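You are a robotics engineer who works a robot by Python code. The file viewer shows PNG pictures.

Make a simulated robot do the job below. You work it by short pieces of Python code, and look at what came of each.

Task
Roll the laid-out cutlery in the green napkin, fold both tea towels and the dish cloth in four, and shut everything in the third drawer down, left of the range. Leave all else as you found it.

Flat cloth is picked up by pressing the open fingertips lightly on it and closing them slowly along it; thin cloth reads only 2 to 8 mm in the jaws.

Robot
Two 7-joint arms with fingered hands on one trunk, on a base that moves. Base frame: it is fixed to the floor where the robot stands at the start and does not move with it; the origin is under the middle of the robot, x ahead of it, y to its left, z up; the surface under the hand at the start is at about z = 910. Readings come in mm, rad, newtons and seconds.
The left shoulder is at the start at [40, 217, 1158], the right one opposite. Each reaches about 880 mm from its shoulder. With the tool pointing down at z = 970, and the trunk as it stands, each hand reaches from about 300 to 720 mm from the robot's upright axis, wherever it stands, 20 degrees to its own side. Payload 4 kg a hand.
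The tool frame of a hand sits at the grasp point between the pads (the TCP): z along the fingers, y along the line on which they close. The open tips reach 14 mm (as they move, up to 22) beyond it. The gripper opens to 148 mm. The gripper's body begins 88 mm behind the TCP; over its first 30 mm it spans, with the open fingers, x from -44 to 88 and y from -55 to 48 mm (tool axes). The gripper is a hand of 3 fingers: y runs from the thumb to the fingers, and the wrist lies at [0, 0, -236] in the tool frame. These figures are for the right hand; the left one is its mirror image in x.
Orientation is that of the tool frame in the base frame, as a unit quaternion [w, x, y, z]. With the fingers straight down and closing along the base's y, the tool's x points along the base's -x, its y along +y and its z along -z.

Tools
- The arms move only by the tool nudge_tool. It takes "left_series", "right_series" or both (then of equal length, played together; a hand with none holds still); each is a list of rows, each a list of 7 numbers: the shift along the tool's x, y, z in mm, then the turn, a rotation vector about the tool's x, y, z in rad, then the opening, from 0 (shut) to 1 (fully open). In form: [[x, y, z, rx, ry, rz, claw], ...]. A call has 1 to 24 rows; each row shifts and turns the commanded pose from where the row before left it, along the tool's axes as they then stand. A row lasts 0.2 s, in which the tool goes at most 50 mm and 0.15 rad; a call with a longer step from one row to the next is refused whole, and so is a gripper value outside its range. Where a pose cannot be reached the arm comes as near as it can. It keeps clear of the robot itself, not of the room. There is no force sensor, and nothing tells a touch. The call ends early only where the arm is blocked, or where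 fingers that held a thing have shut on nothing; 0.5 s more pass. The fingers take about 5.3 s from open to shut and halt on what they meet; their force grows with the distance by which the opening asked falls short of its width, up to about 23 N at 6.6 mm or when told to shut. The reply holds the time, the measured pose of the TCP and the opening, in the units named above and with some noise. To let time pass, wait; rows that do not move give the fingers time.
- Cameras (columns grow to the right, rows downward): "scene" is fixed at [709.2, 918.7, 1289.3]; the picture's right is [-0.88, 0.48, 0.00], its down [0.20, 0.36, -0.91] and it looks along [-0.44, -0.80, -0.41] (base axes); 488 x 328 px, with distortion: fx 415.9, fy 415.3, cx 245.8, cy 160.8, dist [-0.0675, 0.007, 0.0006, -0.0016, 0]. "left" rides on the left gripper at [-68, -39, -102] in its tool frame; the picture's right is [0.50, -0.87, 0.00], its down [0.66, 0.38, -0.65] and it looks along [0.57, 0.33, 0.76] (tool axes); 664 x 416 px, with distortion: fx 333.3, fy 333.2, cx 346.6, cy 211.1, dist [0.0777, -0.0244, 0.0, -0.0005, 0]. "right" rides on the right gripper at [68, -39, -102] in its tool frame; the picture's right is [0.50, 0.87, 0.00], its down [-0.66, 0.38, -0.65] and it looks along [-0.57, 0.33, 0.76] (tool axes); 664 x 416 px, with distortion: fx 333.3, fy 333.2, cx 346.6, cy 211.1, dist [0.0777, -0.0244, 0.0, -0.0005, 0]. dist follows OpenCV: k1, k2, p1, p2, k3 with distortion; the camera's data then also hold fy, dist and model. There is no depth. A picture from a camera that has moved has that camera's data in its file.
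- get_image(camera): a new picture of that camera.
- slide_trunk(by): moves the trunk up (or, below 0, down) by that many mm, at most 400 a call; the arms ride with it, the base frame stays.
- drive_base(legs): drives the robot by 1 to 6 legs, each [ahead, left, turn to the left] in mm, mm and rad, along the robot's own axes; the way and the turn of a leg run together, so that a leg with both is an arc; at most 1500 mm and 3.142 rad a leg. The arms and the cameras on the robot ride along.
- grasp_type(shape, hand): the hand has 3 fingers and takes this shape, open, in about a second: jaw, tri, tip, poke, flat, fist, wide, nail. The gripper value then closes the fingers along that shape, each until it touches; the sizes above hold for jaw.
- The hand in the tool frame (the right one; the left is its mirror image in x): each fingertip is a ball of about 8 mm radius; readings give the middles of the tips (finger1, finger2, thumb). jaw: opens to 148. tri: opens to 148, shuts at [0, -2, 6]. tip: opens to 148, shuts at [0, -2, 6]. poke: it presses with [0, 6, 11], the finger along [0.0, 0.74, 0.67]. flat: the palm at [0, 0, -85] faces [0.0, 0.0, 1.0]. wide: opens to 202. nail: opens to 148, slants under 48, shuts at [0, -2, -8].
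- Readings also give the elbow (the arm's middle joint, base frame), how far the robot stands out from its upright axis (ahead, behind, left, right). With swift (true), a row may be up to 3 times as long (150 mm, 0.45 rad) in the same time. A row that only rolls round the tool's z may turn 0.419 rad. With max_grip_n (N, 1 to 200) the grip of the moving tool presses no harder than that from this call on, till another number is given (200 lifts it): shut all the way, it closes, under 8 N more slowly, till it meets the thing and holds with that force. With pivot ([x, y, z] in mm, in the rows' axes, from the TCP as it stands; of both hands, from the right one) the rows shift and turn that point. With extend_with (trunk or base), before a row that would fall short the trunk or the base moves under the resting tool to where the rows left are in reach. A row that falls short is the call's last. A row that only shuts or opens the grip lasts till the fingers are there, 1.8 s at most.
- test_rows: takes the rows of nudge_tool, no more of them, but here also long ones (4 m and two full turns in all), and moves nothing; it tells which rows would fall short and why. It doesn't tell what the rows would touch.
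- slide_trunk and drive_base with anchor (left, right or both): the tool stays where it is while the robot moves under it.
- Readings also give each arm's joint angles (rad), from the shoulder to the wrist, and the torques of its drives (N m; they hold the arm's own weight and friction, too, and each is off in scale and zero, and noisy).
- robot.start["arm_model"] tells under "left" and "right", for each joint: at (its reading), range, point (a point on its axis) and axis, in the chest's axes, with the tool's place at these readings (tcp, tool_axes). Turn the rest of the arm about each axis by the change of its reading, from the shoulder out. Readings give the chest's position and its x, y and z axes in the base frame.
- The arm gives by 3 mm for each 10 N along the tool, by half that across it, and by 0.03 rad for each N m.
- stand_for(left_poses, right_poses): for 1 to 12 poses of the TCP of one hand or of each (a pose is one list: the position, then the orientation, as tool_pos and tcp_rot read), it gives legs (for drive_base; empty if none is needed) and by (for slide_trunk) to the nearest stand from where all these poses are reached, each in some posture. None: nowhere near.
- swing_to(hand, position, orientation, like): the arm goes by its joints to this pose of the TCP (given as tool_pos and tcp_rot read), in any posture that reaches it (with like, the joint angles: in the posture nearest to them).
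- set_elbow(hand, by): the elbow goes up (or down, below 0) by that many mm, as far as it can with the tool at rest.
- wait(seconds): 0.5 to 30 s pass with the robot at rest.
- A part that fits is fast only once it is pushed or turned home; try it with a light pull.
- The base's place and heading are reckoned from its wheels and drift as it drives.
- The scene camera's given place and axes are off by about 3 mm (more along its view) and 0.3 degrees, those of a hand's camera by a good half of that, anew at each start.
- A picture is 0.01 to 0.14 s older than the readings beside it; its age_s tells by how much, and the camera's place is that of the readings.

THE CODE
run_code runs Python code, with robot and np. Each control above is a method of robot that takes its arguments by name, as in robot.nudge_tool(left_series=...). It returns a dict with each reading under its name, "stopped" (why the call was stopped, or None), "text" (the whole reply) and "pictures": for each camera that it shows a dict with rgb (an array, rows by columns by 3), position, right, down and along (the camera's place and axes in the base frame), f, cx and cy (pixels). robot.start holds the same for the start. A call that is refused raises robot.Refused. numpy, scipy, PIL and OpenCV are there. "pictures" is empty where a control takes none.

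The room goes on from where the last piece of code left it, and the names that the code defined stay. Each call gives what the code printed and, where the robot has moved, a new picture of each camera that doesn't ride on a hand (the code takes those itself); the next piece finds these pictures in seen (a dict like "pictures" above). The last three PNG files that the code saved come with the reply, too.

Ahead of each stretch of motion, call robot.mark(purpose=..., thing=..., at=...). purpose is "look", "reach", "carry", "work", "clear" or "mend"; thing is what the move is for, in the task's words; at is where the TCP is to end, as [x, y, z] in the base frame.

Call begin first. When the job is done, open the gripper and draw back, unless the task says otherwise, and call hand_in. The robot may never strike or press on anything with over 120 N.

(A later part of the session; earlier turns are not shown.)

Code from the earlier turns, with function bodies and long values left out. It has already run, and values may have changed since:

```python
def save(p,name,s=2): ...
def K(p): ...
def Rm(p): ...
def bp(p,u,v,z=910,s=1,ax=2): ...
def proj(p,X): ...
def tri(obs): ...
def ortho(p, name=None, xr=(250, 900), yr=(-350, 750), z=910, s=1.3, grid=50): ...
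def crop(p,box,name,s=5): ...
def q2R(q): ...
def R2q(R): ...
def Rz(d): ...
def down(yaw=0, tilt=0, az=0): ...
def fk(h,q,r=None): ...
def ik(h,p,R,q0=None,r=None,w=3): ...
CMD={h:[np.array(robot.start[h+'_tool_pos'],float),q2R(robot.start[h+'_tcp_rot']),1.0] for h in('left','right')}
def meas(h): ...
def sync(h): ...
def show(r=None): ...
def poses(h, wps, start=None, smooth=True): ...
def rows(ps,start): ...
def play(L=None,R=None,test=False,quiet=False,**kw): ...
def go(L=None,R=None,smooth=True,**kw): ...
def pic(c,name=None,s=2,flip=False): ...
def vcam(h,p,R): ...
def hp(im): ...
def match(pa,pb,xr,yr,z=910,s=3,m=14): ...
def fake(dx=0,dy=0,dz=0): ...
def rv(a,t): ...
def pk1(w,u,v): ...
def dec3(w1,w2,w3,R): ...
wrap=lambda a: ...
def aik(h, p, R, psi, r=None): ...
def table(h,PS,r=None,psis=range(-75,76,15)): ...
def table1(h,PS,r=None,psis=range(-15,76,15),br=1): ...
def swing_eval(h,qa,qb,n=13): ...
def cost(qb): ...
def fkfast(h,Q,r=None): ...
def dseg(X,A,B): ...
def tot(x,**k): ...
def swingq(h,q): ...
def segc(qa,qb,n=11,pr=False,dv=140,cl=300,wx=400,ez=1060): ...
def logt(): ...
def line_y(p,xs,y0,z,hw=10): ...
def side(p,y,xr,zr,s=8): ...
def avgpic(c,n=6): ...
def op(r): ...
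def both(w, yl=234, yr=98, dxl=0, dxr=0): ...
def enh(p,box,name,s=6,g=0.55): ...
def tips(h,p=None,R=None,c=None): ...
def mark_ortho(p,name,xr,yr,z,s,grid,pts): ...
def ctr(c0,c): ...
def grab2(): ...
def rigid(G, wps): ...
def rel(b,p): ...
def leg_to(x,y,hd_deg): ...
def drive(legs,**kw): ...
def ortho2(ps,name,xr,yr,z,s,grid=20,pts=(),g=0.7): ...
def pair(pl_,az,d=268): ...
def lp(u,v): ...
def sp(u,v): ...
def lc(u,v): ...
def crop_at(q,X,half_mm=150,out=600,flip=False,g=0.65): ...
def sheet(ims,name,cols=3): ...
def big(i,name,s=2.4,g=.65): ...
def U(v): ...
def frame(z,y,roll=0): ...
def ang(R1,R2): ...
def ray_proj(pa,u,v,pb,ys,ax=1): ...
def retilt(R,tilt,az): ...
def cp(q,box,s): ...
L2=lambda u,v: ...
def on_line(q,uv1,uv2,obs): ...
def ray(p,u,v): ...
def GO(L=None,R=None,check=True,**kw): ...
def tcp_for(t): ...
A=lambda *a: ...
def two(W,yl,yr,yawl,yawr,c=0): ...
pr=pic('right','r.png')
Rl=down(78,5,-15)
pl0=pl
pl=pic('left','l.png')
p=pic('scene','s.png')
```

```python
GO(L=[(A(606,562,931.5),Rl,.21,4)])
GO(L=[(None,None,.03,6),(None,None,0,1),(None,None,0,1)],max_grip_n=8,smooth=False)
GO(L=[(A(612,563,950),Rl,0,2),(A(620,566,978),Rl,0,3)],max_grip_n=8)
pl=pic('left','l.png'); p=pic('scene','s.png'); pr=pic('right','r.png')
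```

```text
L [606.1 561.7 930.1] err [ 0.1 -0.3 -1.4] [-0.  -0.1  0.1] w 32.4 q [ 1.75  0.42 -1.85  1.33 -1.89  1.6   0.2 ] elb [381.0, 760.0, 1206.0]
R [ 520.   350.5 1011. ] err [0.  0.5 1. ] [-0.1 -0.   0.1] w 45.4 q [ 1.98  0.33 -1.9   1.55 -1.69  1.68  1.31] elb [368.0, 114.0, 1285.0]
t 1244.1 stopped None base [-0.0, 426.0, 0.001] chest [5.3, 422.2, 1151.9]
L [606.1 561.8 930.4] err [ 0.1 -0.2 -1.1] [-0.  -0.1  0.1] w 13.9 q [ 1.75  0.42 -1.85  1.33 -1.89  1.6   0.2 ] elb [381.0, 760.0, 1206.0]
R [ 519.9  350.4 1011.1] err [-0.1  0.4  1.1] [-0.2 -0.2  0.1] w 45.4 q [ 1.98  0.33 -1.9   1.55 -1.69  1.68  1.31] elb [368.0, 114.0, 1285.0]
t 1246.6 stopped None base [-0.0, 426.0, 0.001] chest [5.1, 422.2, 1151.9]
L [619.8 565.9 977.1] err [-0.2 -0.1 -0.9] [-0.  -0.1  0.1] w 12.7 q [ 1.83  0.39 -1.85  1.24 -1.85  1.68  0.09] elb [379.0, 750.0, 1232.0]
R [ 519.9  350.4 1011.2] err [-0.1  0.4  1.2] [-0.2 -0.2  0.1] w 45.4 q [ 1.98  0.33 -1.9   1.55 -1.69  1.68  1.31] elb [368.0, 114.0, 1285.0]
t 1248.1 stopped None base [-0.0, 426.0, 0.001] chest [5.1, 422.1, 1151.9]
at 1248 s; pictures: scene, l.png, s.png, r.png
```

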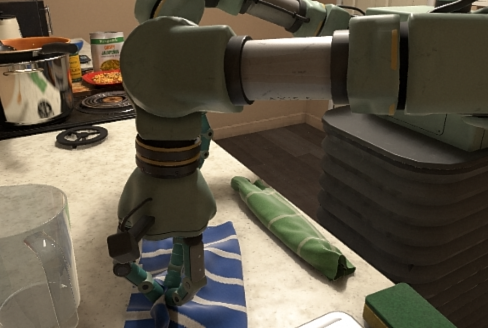

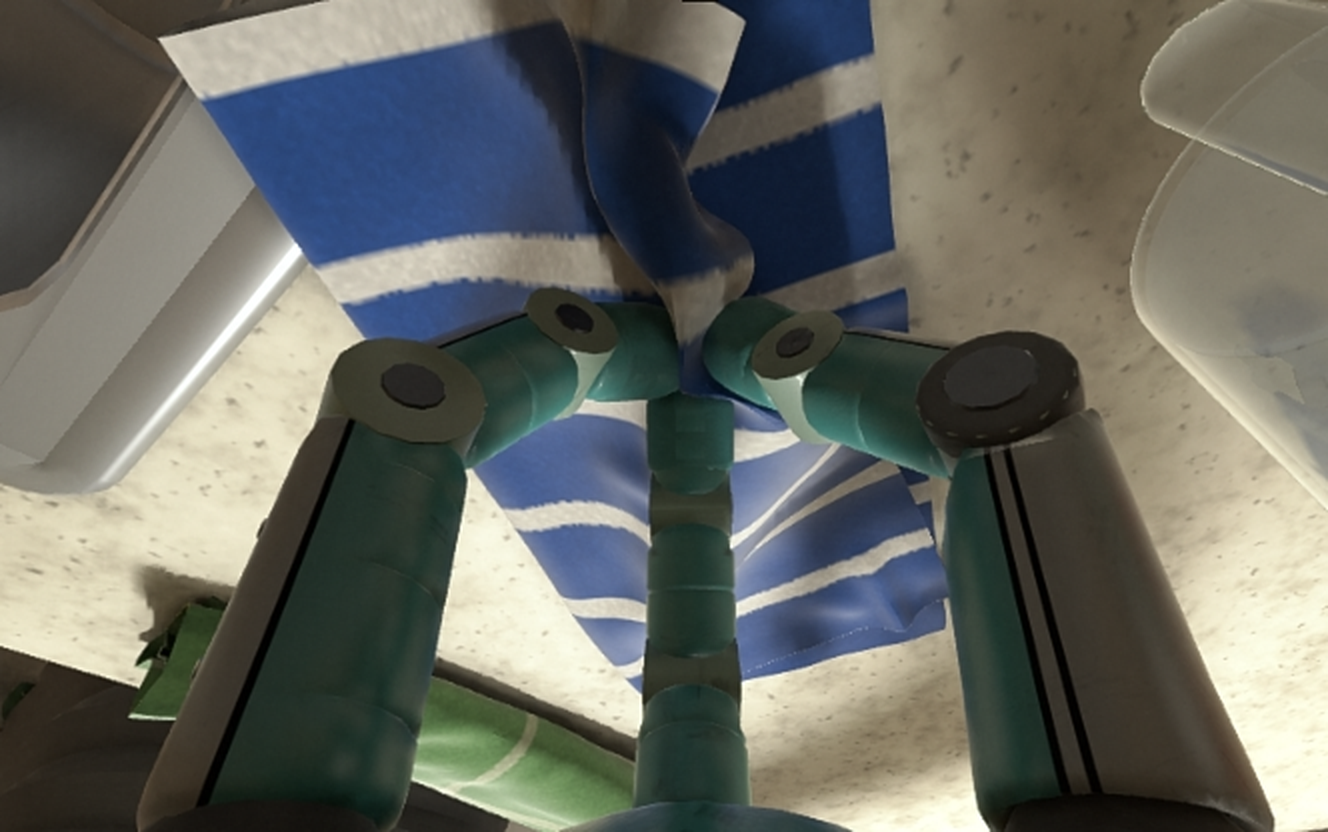

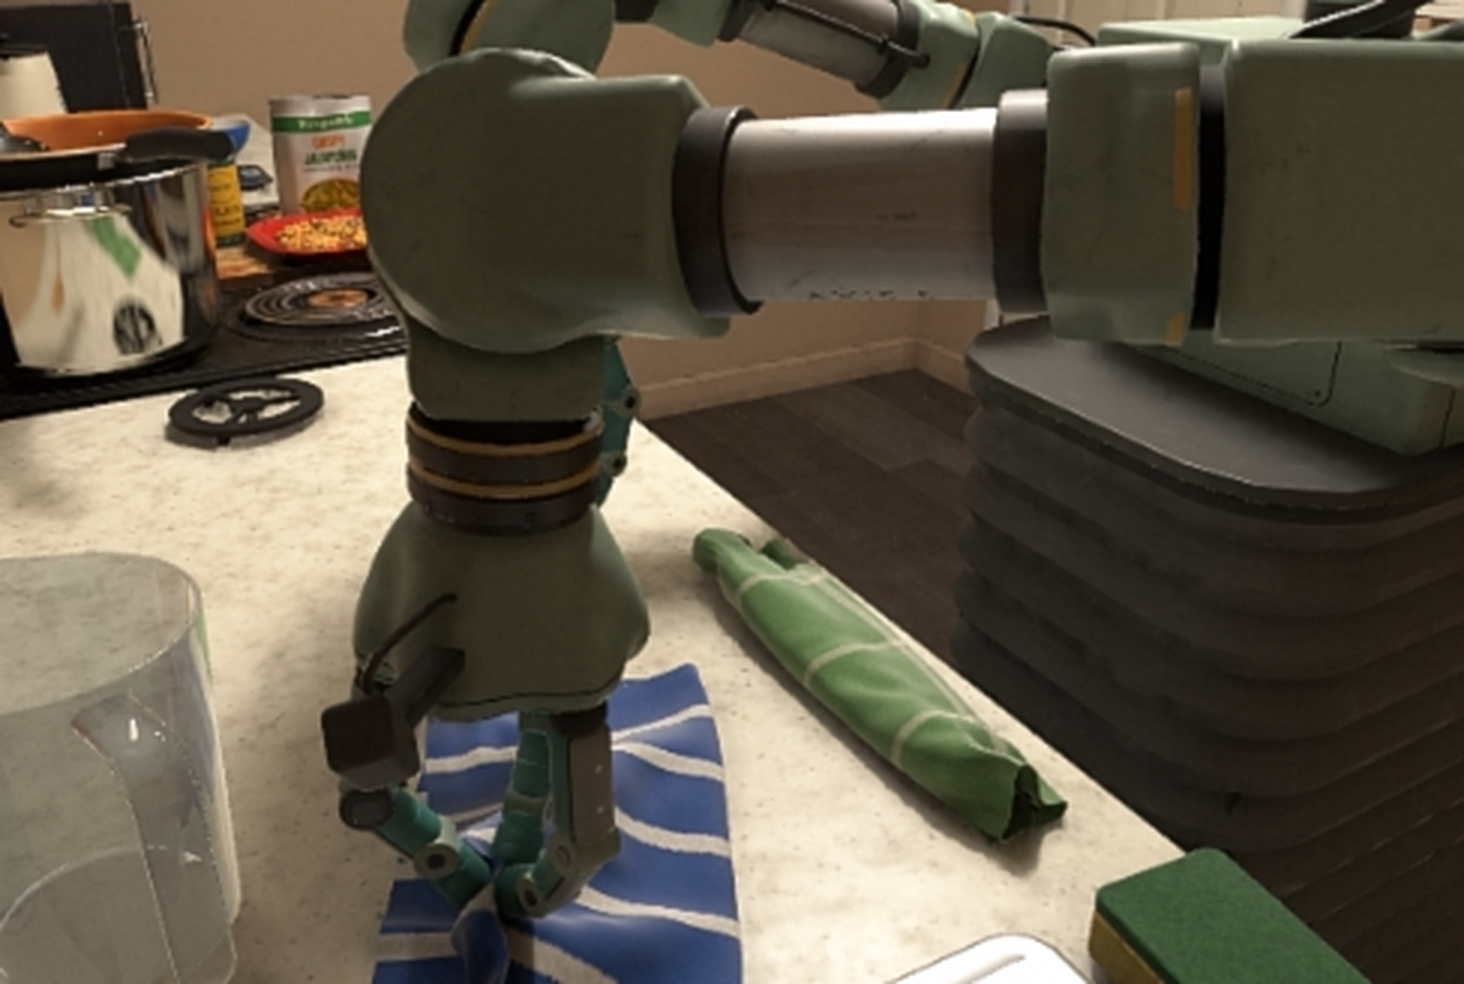

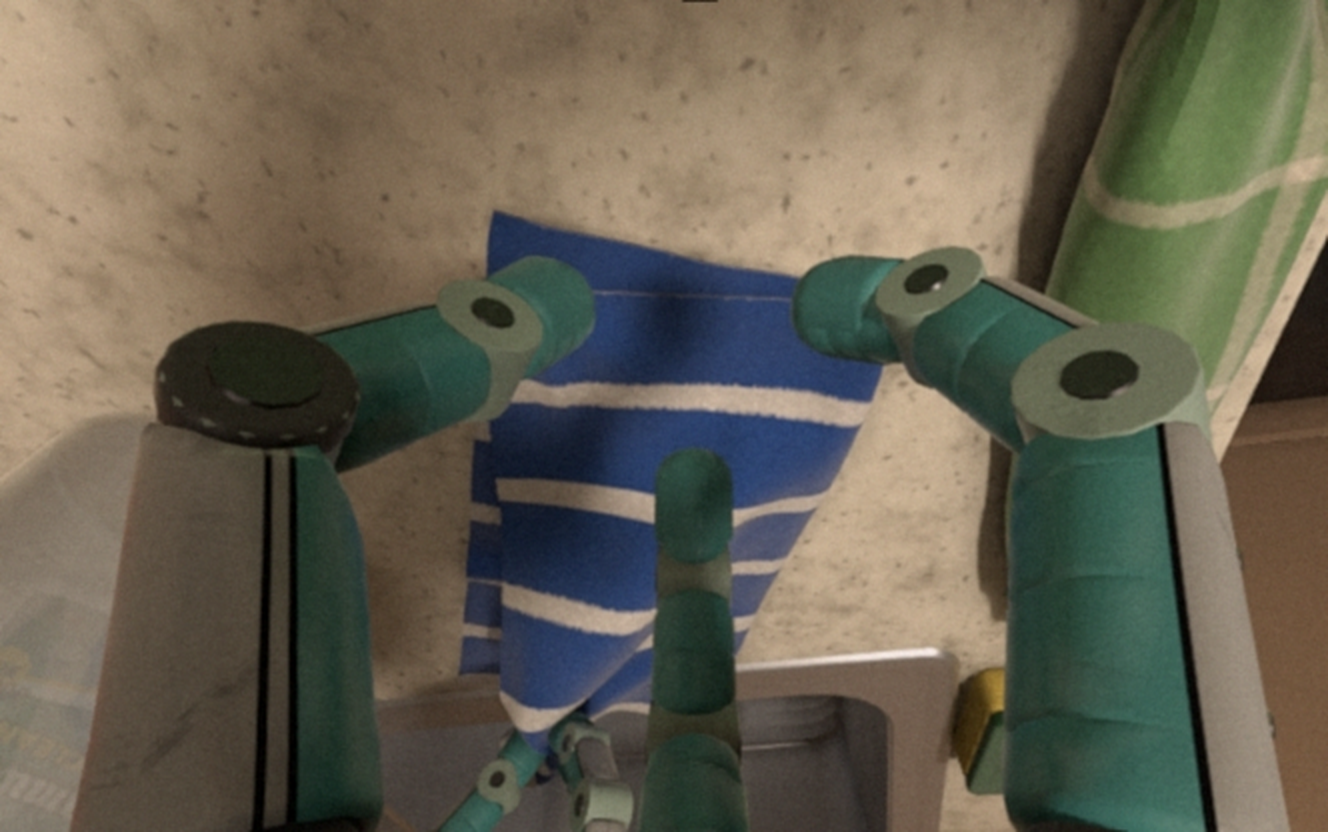

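```python
print('BR',bp(pr,495,210,914,2).round(0),'BL',bp(pr,458,688,915,2).round(0))
print('low edge at s5',bp(pl,878,80,914,2).round(0),'s4',bp(pl,898,270,914,2).round(0))
print('FL',bp(pl,159,39,919,2).round(0))
for z in (920,930,940,950): print(z,bp(pl,745,22,z,2).round(0))
ortho2([pl,pr],'o.png',(400,700),(330,690),916,2.8)
enh(pr,(220,320,340,416),'e.png',8,0.6)
```

```text
BR [581. 348. 914.] BL [706. 620. 915.]
low edge at s5 [681. 562. 914.] s4 [660. 517. 914.]
FL [576. 669. 919.]
920 [665. 594. 920.]
930 [665. 596. 930.]
940 [665. 598. 940.]
950 [665. 600. 950.]
at 1248 s; pictures: o.png, e.png
```

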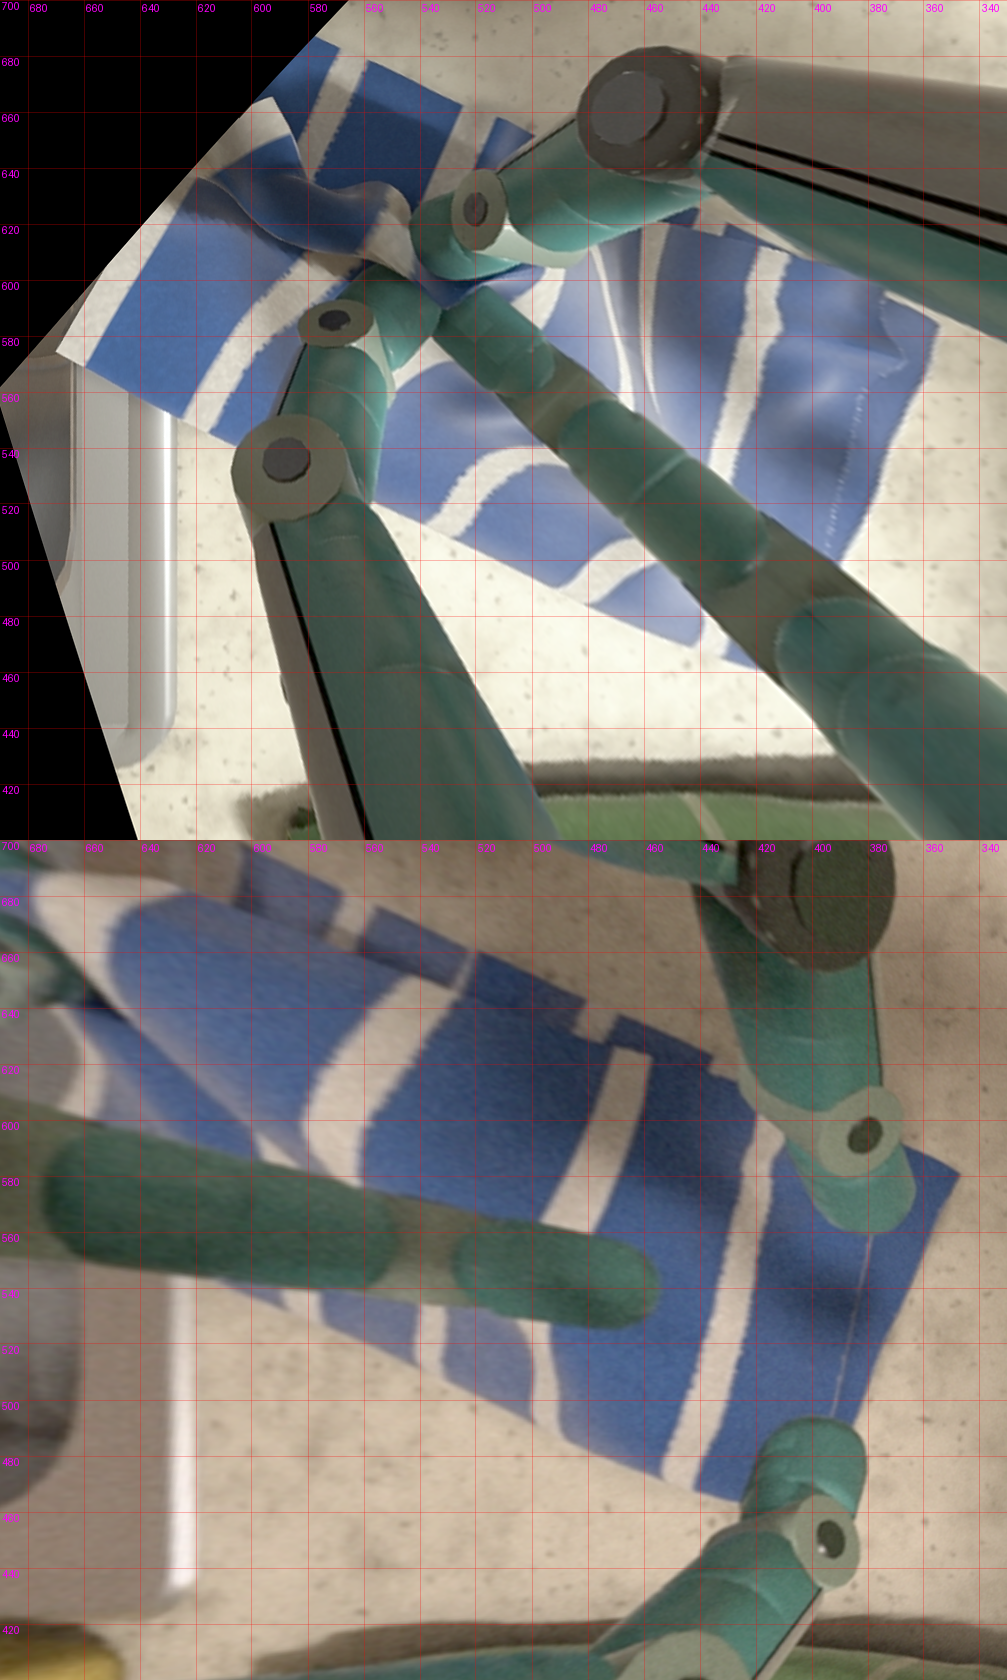

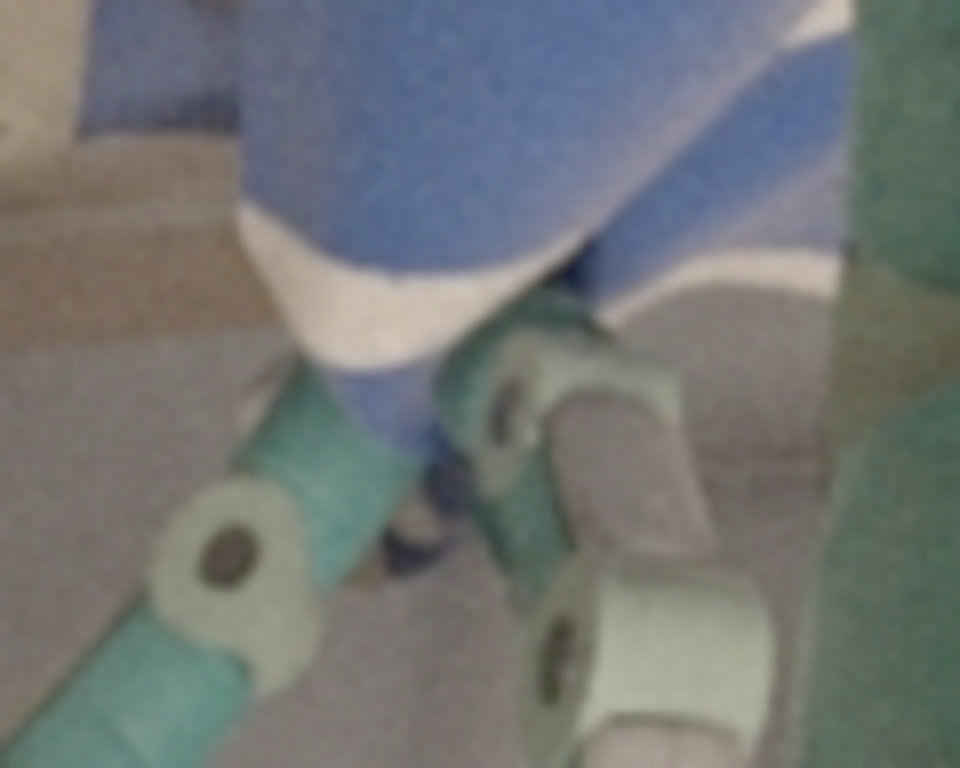

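```python
robot.mark(purpose='mend',thing='dish cloth: take the top right corner again',at=[572,396,931])
Rr=down(50)
GO(R=[(A(568,392,968),Rr,.24,4)])
pr=pic('right','r.png')
ortho2([pr,pl],'o.png',(500,640),(330,470),917,5,pts=tips('right'))
```

```text
L [620.1 566.5 976.9] err [ 0.1  0.5 -1.1] [-0.  -0.1  0.1] w 12.7 q [ 1.83  0.39 -1.85  1.24 -1.85  1.68  0.09] elb [379.0, 750.0, 1232.0]
R [568.  393.6 968.9] err [0.  1.6 0.9] [-0.1 -0.   0.1] w 36.0 q [ 1.87  0.16 -1.92  1.25 -1.7   1.66  1.21] elb [391.0, 175.0, 1249.0]
t 1249.5 stopped None base [-0.0, 426.1, 0.001] chest [5.6, 422.7, 1151.9]
at 1250 s; pictures: scene, r.png, o.png
```

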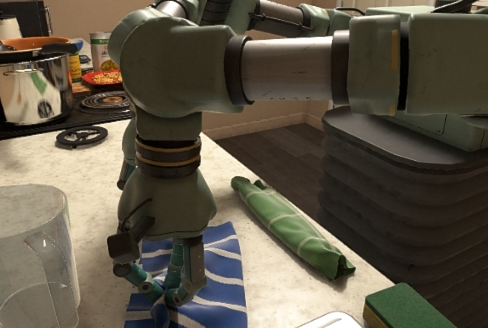

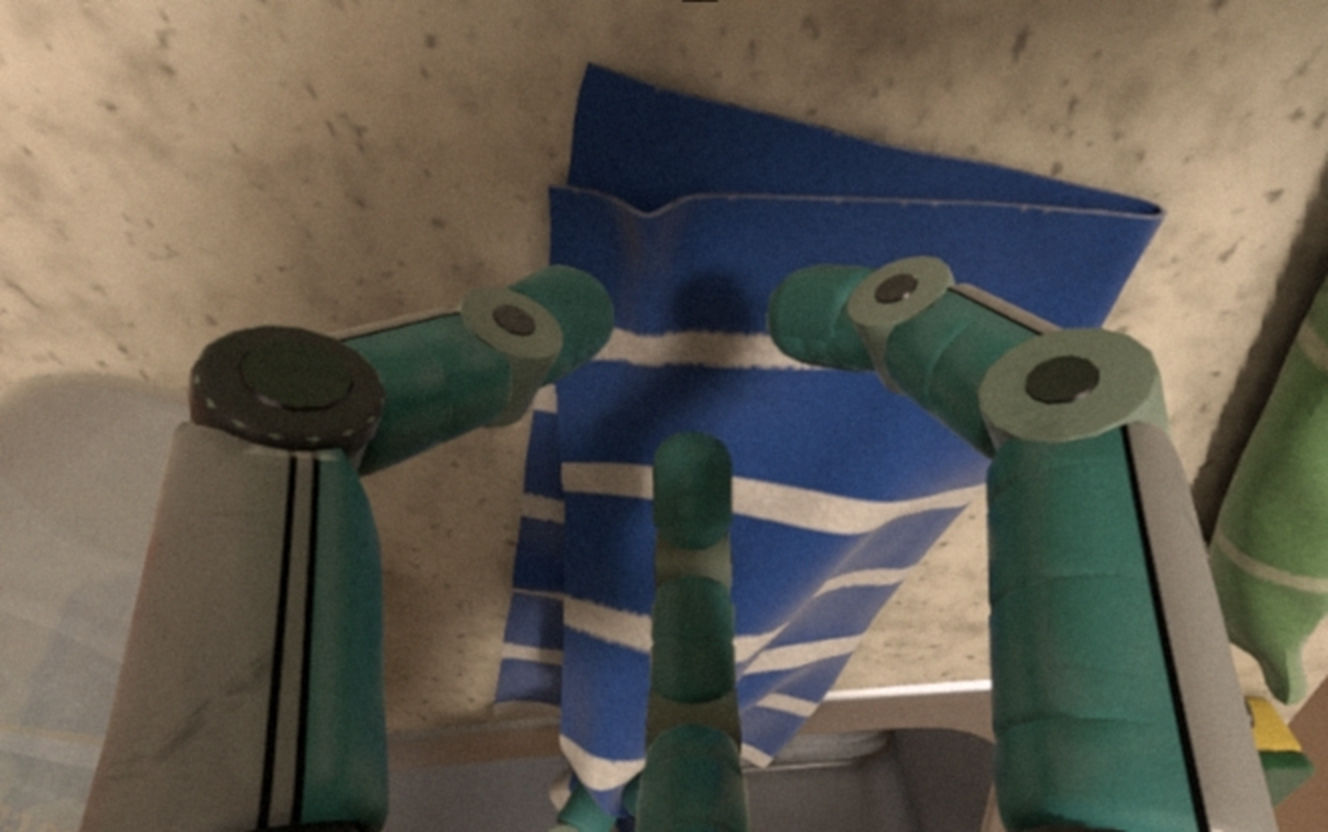

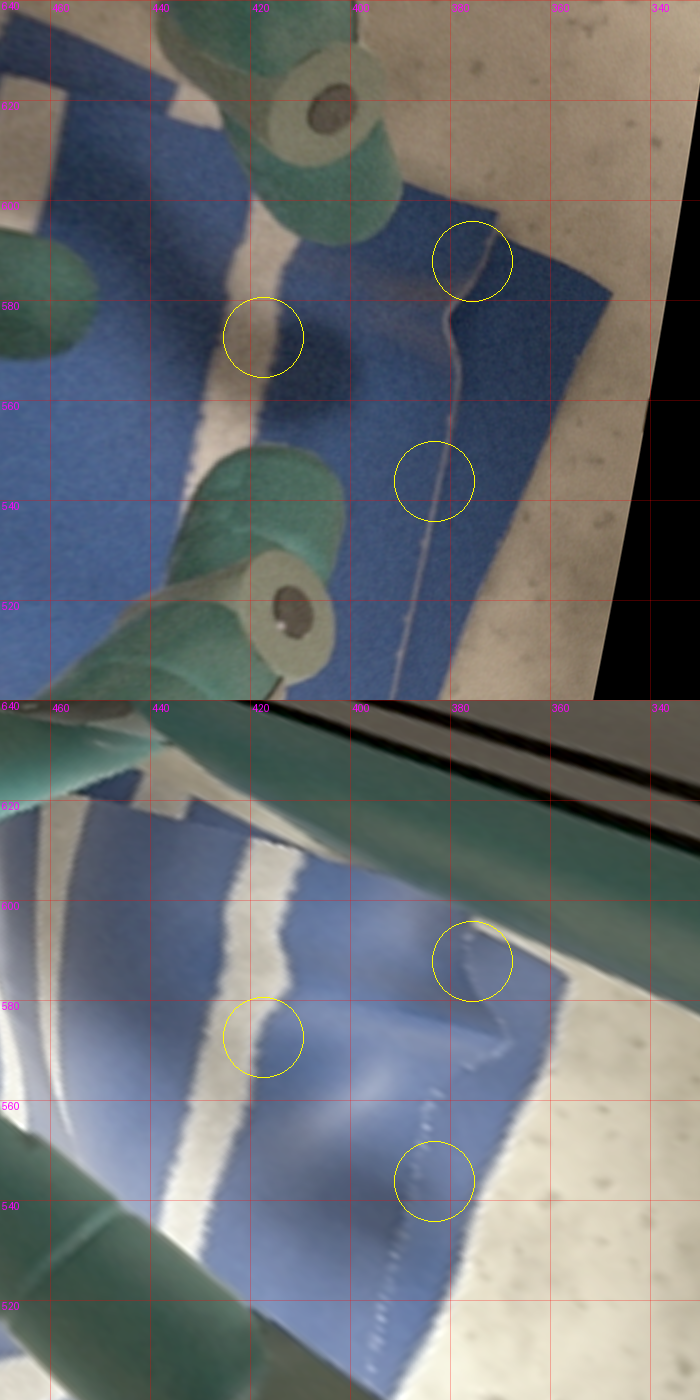

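```python
Rr=down(35)
GO(R=[(A(578,396,927.5),Rr,.25,4)])
GO(R=[(None,None,.03,8),(None,None,0,1),(None,None,0,1)],max_grip_n=17,smooth=False)
GO(R=[(A(570,392,965),Rr,0,3)],L=[(A(612,566,985),Rl,0,3)],max_grip_n=18)
pr=pic('right','r.png'); pl=pic('left','l.png')
```

```text
L [620.2 566.4 976.8] err [ 0.2  0.4 -1.2] [-0.  -0.1  0.1] w 12.7 q [ 1.83  0.39 -1.85  1.24 -1.85  1.68  0.09] elb [379.0, 750.0, 1232.0]
R [578.7 397.1 928.2] err [0.7 1.1 0.7] [ 0.1  0.1 -0.1] w 35.8 q [ 1.78  0.13 -1.93  1.2  -1.73  1.61  1.47] elb [398.0, 184.0, 1219.0]
t 1250.8 stopped None base [-0.0, 426.0, 0.001] chest [5.6, 422.6, 1151.9]
L [620.1 566.4 977. ] err [ 0.1  0.4 -1. ] [-0.  -0.1  0.1] w 12.7 q [ 1.83  0.39 -1.85  1.24 -1.85  1.68  0.09] elb [379.0, 750.0, 1232.0]
R [578.5 397.2 928.6] err [0.5 1.2 1.1] [ 0.1  0.1 -0.1] w 7.2 q [ 1.78  0.13 -1.93  1.2  -1.73  1.61  1.47] elb [398.0, 184.0, 1219.0]
t 1254.3 stopped None base [-0.0, 426.0, 0.001] chest [5.4, 422.5, 1151.9]
STOP time: 1255.5
left_tool_pos: [612.0, 566.4, 983.5]
left_tcp_rot: [0.026, -0.629, 0.776, -0.036]
left_grip_width: 11.8
left_shape: jaw
left_fingertips: [[-7.8, 3.8, 2.5], [5.5, 3.8, 3.2], [-0.1, -10.3, 4.4]]
left_joint angles: [1.841, 0.407, -1.848, 1.281, -1.848, 1.686, 0.112]
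left_joint torques: [23.58, 0.41, 8.3, -1.63, -0.17, 0.02, 0.11]
left_elbow: [376.0, 756.0, 1238.0]
right_tool_pos: [570.4, 393.5, 966.0]
right_tcp_rot: [0.0, -0.3, 0.954, 0.002]
right_grip_width: 0.0
right_shape: jaw
right_fingertips: [[6.2, 2.4, 6.7], [-5.7, 2.8, 6.9], [-0.5, -7.8, 6.1]]
right_joint angles: [1.854, 0.157, -1.915, 1.241, -1.707, 1.662, 1.461]
right_joint torques: [18.74, 1.05, 5.41, -2.28, -0.17, 0.12, 0.01]
right_elbow: [392.0, 176.0, 1245.0]
left joints allow a turn about the tool's z of: [2.967, -2.967]
right joints allow a turn about the tool's z of: [1.571, -4.363]
trunk travel left (down, up): [-323.0, 182.0]
robot x, y, heading: [-0.0, 426.0, 0.001]
stands out: [680.0, 280.0, 410.0, 320.0]
chest position: [5.4, 422.5, 1151.9]
chest axes: [[1.0, -0.0015, -0.0055], [0.0015, 1.0, -0.0006], [0.0055, 0.0006, 1.0]]
stopped in row 3 (right hand): the held thing left the tool; the commanded pose is now the measured one
L [612.  566.4 983.5] err [ 0.   0.4 -1.5] [-0.  -0.1  0.1] w 11.8 q [ 1.84  0.41 -1.85  1.28 -1.85  1.69  0.11] elb [376.0, 756.0, 1238.0]
R [570.4 393.5 966. ] err [0.4 1.5 1. ] [ 0.2  0.1 -0.1] w 0.0 q [ 1.85  0.16 -1.92  1.24 -1.71  1.66  1.46] elb [392.0, 176.0, 1245.0]
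t 1255.5 stopped stopped in row 3 (right hand): the held thing left the tool; the commanded pose is now the measured one base [-0.0, 426.0, 0.001] chest [5.4, 422.5, 1151.9]
at 1256 s; pictures: scene, r.png, l.png
```

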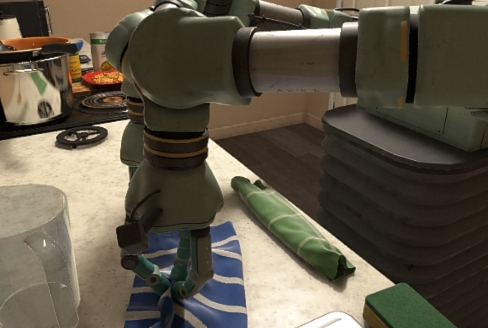

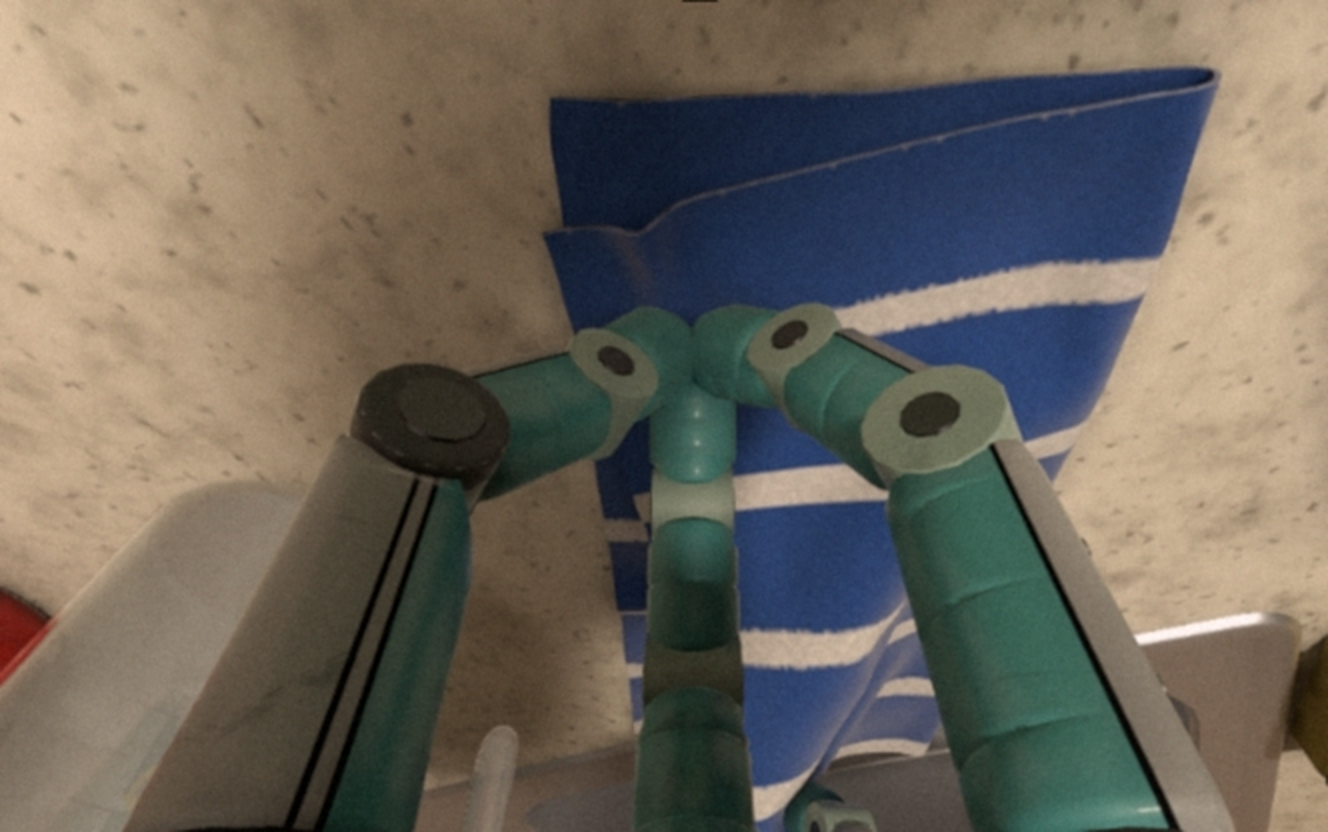

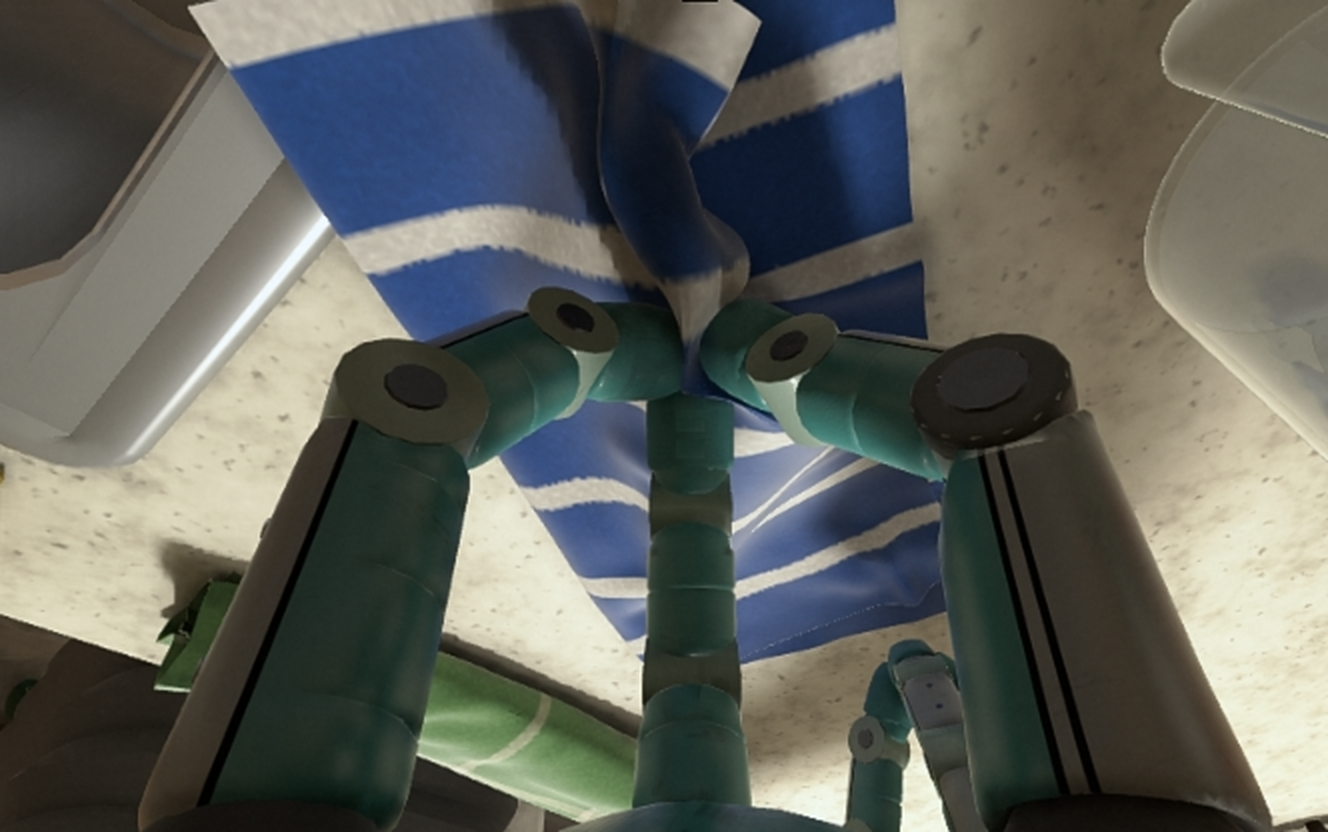

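```python
sync('left'); sync('right'); CMD['left'][2]=0; CMD['right'][2]=0; CMD['left'][1]=Rl; CMD['right'][1]=Rr
C=bp(pr,543,235,916,2); print(C.round(1), bp(pr,830,165,916,2).round(0), bp(pr,575,335,916,2).round(0))
c=C+36*A(np.cos(np.radians(122)),np.sin(np.radians(122)),0)
GO(R=[(A(c[0],c[1]-1,950),Rr,.29,6),(A(c[0],c[1]-1,924),Rr,.29,3)])
GO(R=[(None,None,.03,9),(None,None,0,1),(None,None,0,1)],max_grip_n=17,smooth=False)
pr=pic('right','r.png')
```

```text
[600.3 372.7 916. ] [533. 386. 916.] [608. 400. 916.]
L [611.6 566.5 984.4] err [-0.4  0.1  0.9] [-0.1 -0.2  0.1] w 11.8 q [ 1.84  0.41 -1.85  1.28 -1.85  1.69  0.11] elb [376.0, 756.0, 1238.0]
R [581.1 402.1 926.6] err [-0.11 -0.1   2.6 ] [ 0.   0.  -0.1] w 44.2 q [ 1.77  0.12 -1.93  1.17 -1.73  1.61  1.46] elb [399.0, 191.0, 1217.0]
t 1258.0 stopped None base [-0.0, 426.0, 0.001] chest [4.7, 422.5, 1152.0]
L [612.1 566.8 983.6] err [0.1 0.4 0.1] [-0.  -0.1  0.1] w 11.8 q [ 1.84  0.41 -1.85  1.28 -1.85  1.69  0.11] elb [376.0, 756.0, 1238.0]
R [581.1 402.2 924.8] err [-0.11  0.    0.8 ] [ 0.1  0.1 -0.1] w 16.6 q [ 1.77  0.12 -1.93  1.17 -1.73  1.61  1.46] elb [399.0, 190.0, 1216.0]
t 1260.9 stopped None base [-0.0, 426.0, 0.001] chest [5.3, 422.6, 1151.9]
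at 1261 s; pictures: scene, r.png
```

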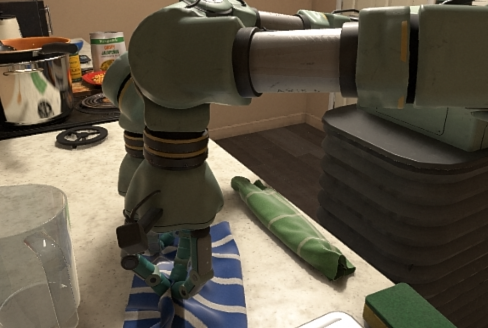

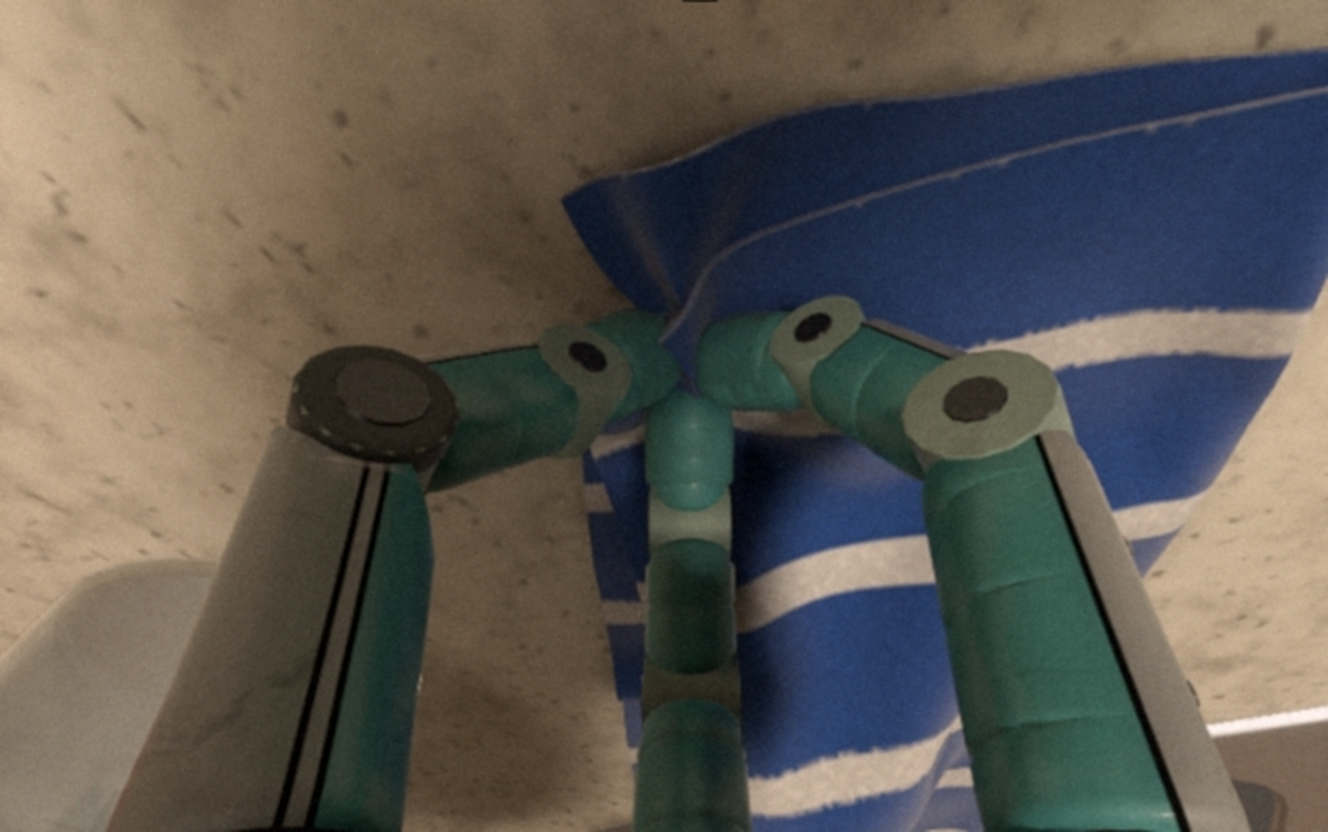

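```python
GO(R=[(A(572,398,968),Rr,0,4)],max_grip_n=17)
pr=pic('right','r.png'); pl=pic('left','l.png')
```

```text
L [612.1 566.8 983.7] err [0.1 0.4 0.2] [-0.  -0.1  0.1] w 11.8 q [ 1.84  0.41 -1.85  1.28 -1.85  1.69  0.11] elb [376.0, 756.0, 1238.0]
R [571.9 397.8 968.6] err [-0.1 -0.2  0.6] [ 0.1  0.  -0.1] w 16.3 q [ 1.85  0.14 -1.92  1.22 -1.7   1.67  1.45] elb [392.0, 181.0, 1245.0]
t 1262.2 stopped None base [-0.0, 426.1, 0.001] chest [5.2, 422.5, 1151.9]
at 1264 s; pictures: scene, r.png, l.png
```

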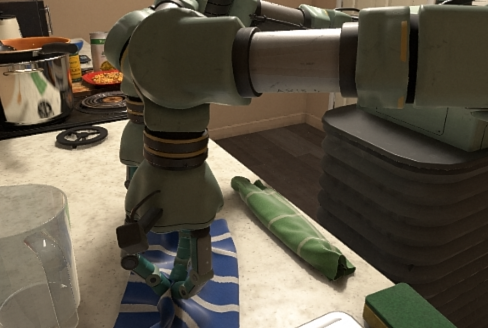

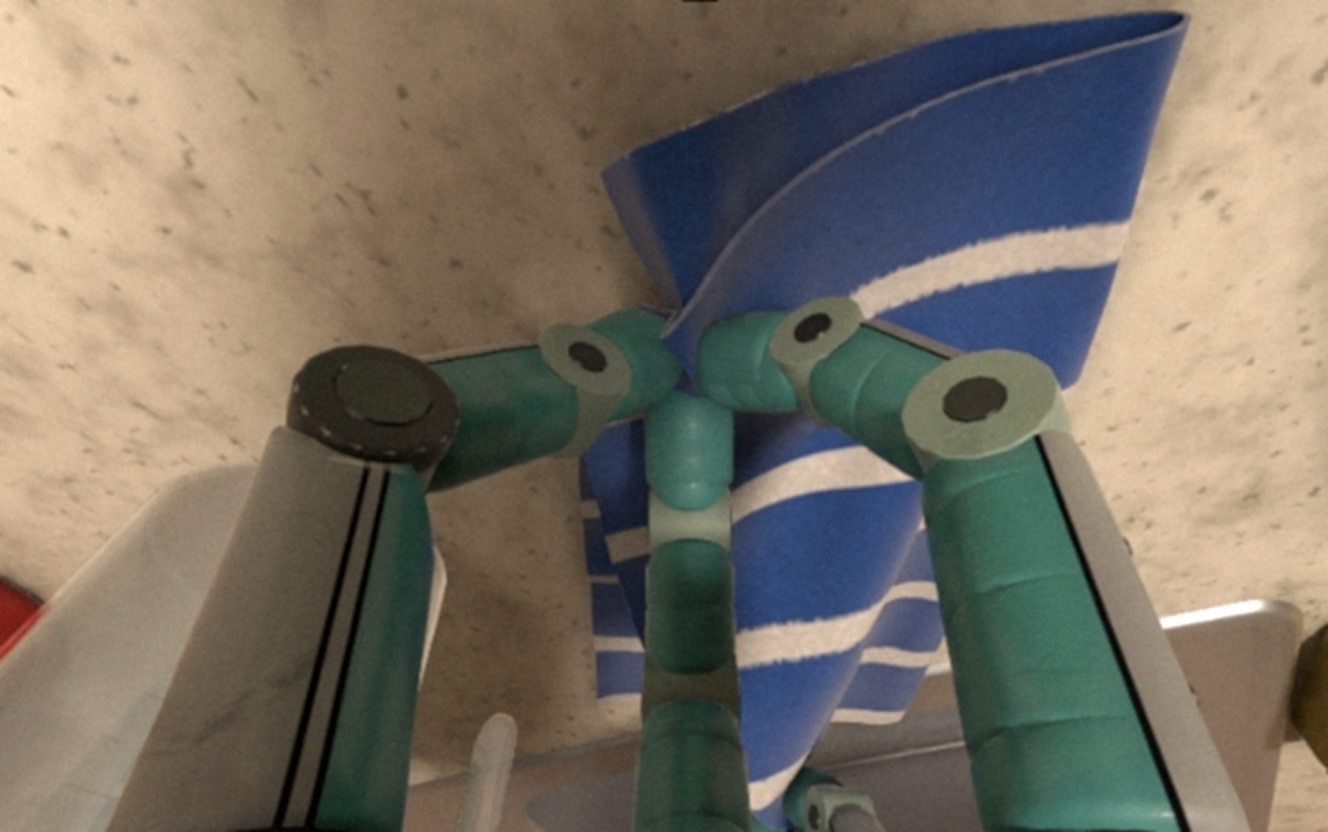

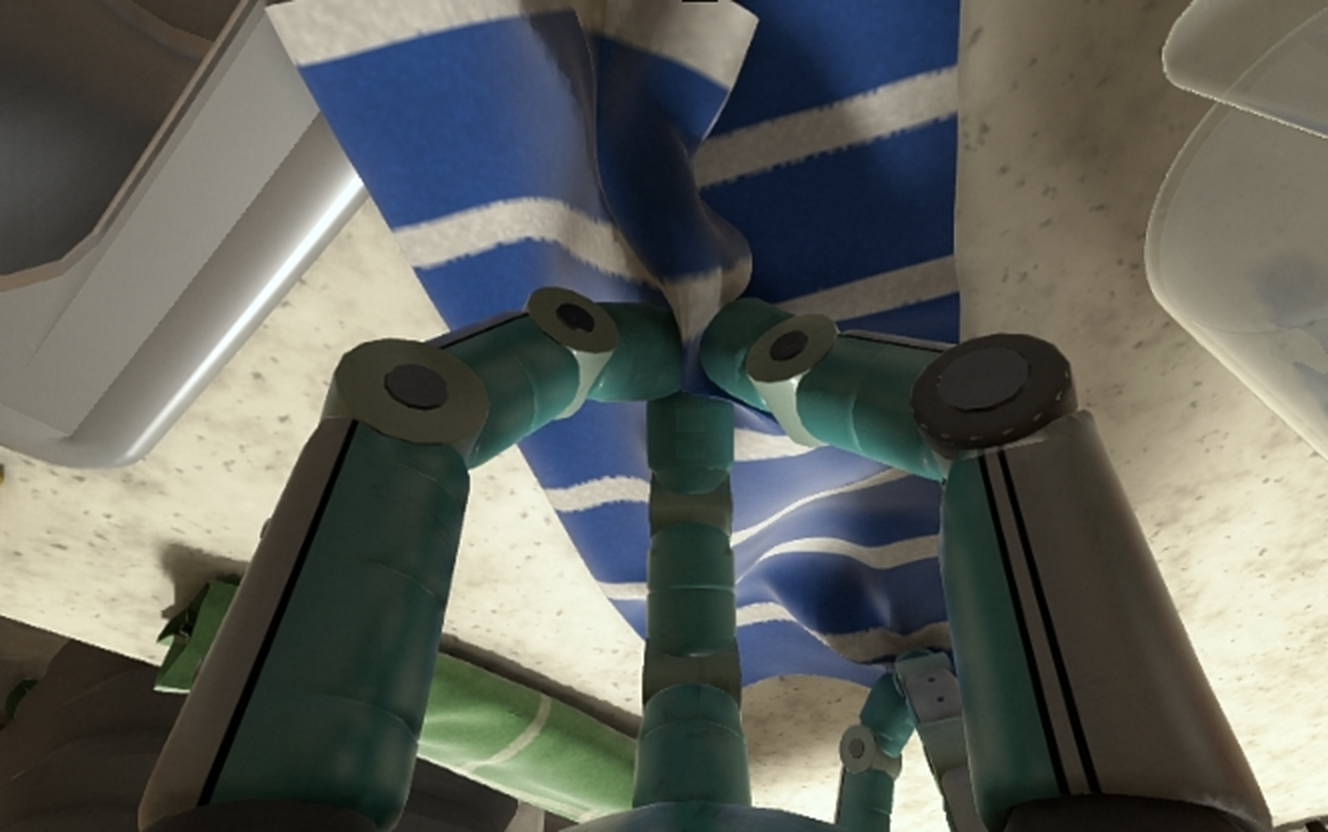

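```python
robot.mark(purpose='mend',thing='dish cloth: turn the top layer back',at=[400,585,990])
GO(R=[(A(585,392,934),Rr,0,3),(None,None,.27,6)],smooth=False)
GO(R=[(A(590,385,975),Rr,.29,3),(A(590,340,1020),Rr,.29,4)])
GO(L=[(A(560,570,1025),down(90),0,4),(A(480,578,1035),down(100),0,4),(A(405,585,1000),down(110),0,5)],max_grip_n=18)
pr=pic('right','r.png'); pl=pic('left','l.png'); p=pic('scene','s.png')
```

```text
L [612.2 566.8 983.6] err [0.2 0.4 0.1] [-0.  -0.1  0.1] w 11.8 q [ 1.84  0.41 -1.85  1.28 -1.85  1.69  0.11] elb [376.0, 756.0, 1238.0]
R [585.1 391.8 934.3] err [ 0.1 -0.2  0.3] [ 0.1  0.1 -0.1] w 40.6 q [ 1.79  0.13 -1.93  1.17 -1.72  1.62  1.43] elb [398.0, 184.0, 1222.0]
t 1267.1 stopped None base [-0.0, 426.0, 0.001] chest [5.4, 422.5, 1151.9]
L [612.1 566.4 983.7] err [0.1 0.  0.2] [-0.  -0.1  0.1] w 11.8 q [ 1.84  0.41 -1.85  1.28 -1.85  1.69  0.11] elb [376.0, 756.0, 1238.0]
R [ 589.8  339.4 1020.7] err [-0.2 -0.6  0.7] [ 0.2  0.2 -0.1] w 43.4 q [ 1.95  0.23 -1.94  1.17 -1.67  1.77  1.26] elb [379.0, 148.0, 1275.0]
t 1269.1 stopped None base [-0.0, 426.0, 0.001] chest [5.3, 422.1, 1151.9]
L [404.4 585.2 999.8] err [-0.6  0.2 -0.2] [ 0.1  0.1 -0. ] w 11.8 q [ 1.92  0.7  -1.72  2.12 -1.88  1.81  1.17] elb [321.0, 852.0, 1251.0]
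R [ 589.8  340.2 1020.6] err [-0.2  0.2  0.6] [ 0.1  0.1 -0.1] w 43.4 q [ 1.94  0.23 -1.94  1.17 -1.67  1.77  1.26] elb [380.0, 149.0, 1275.0]
t 1272.1 stopped None base [-0.0, 426.0, 0.001] chest [4.6, 422.8, 1151.9]
at 1272 s; pictures: scene, r.png, l.png, s.png
```

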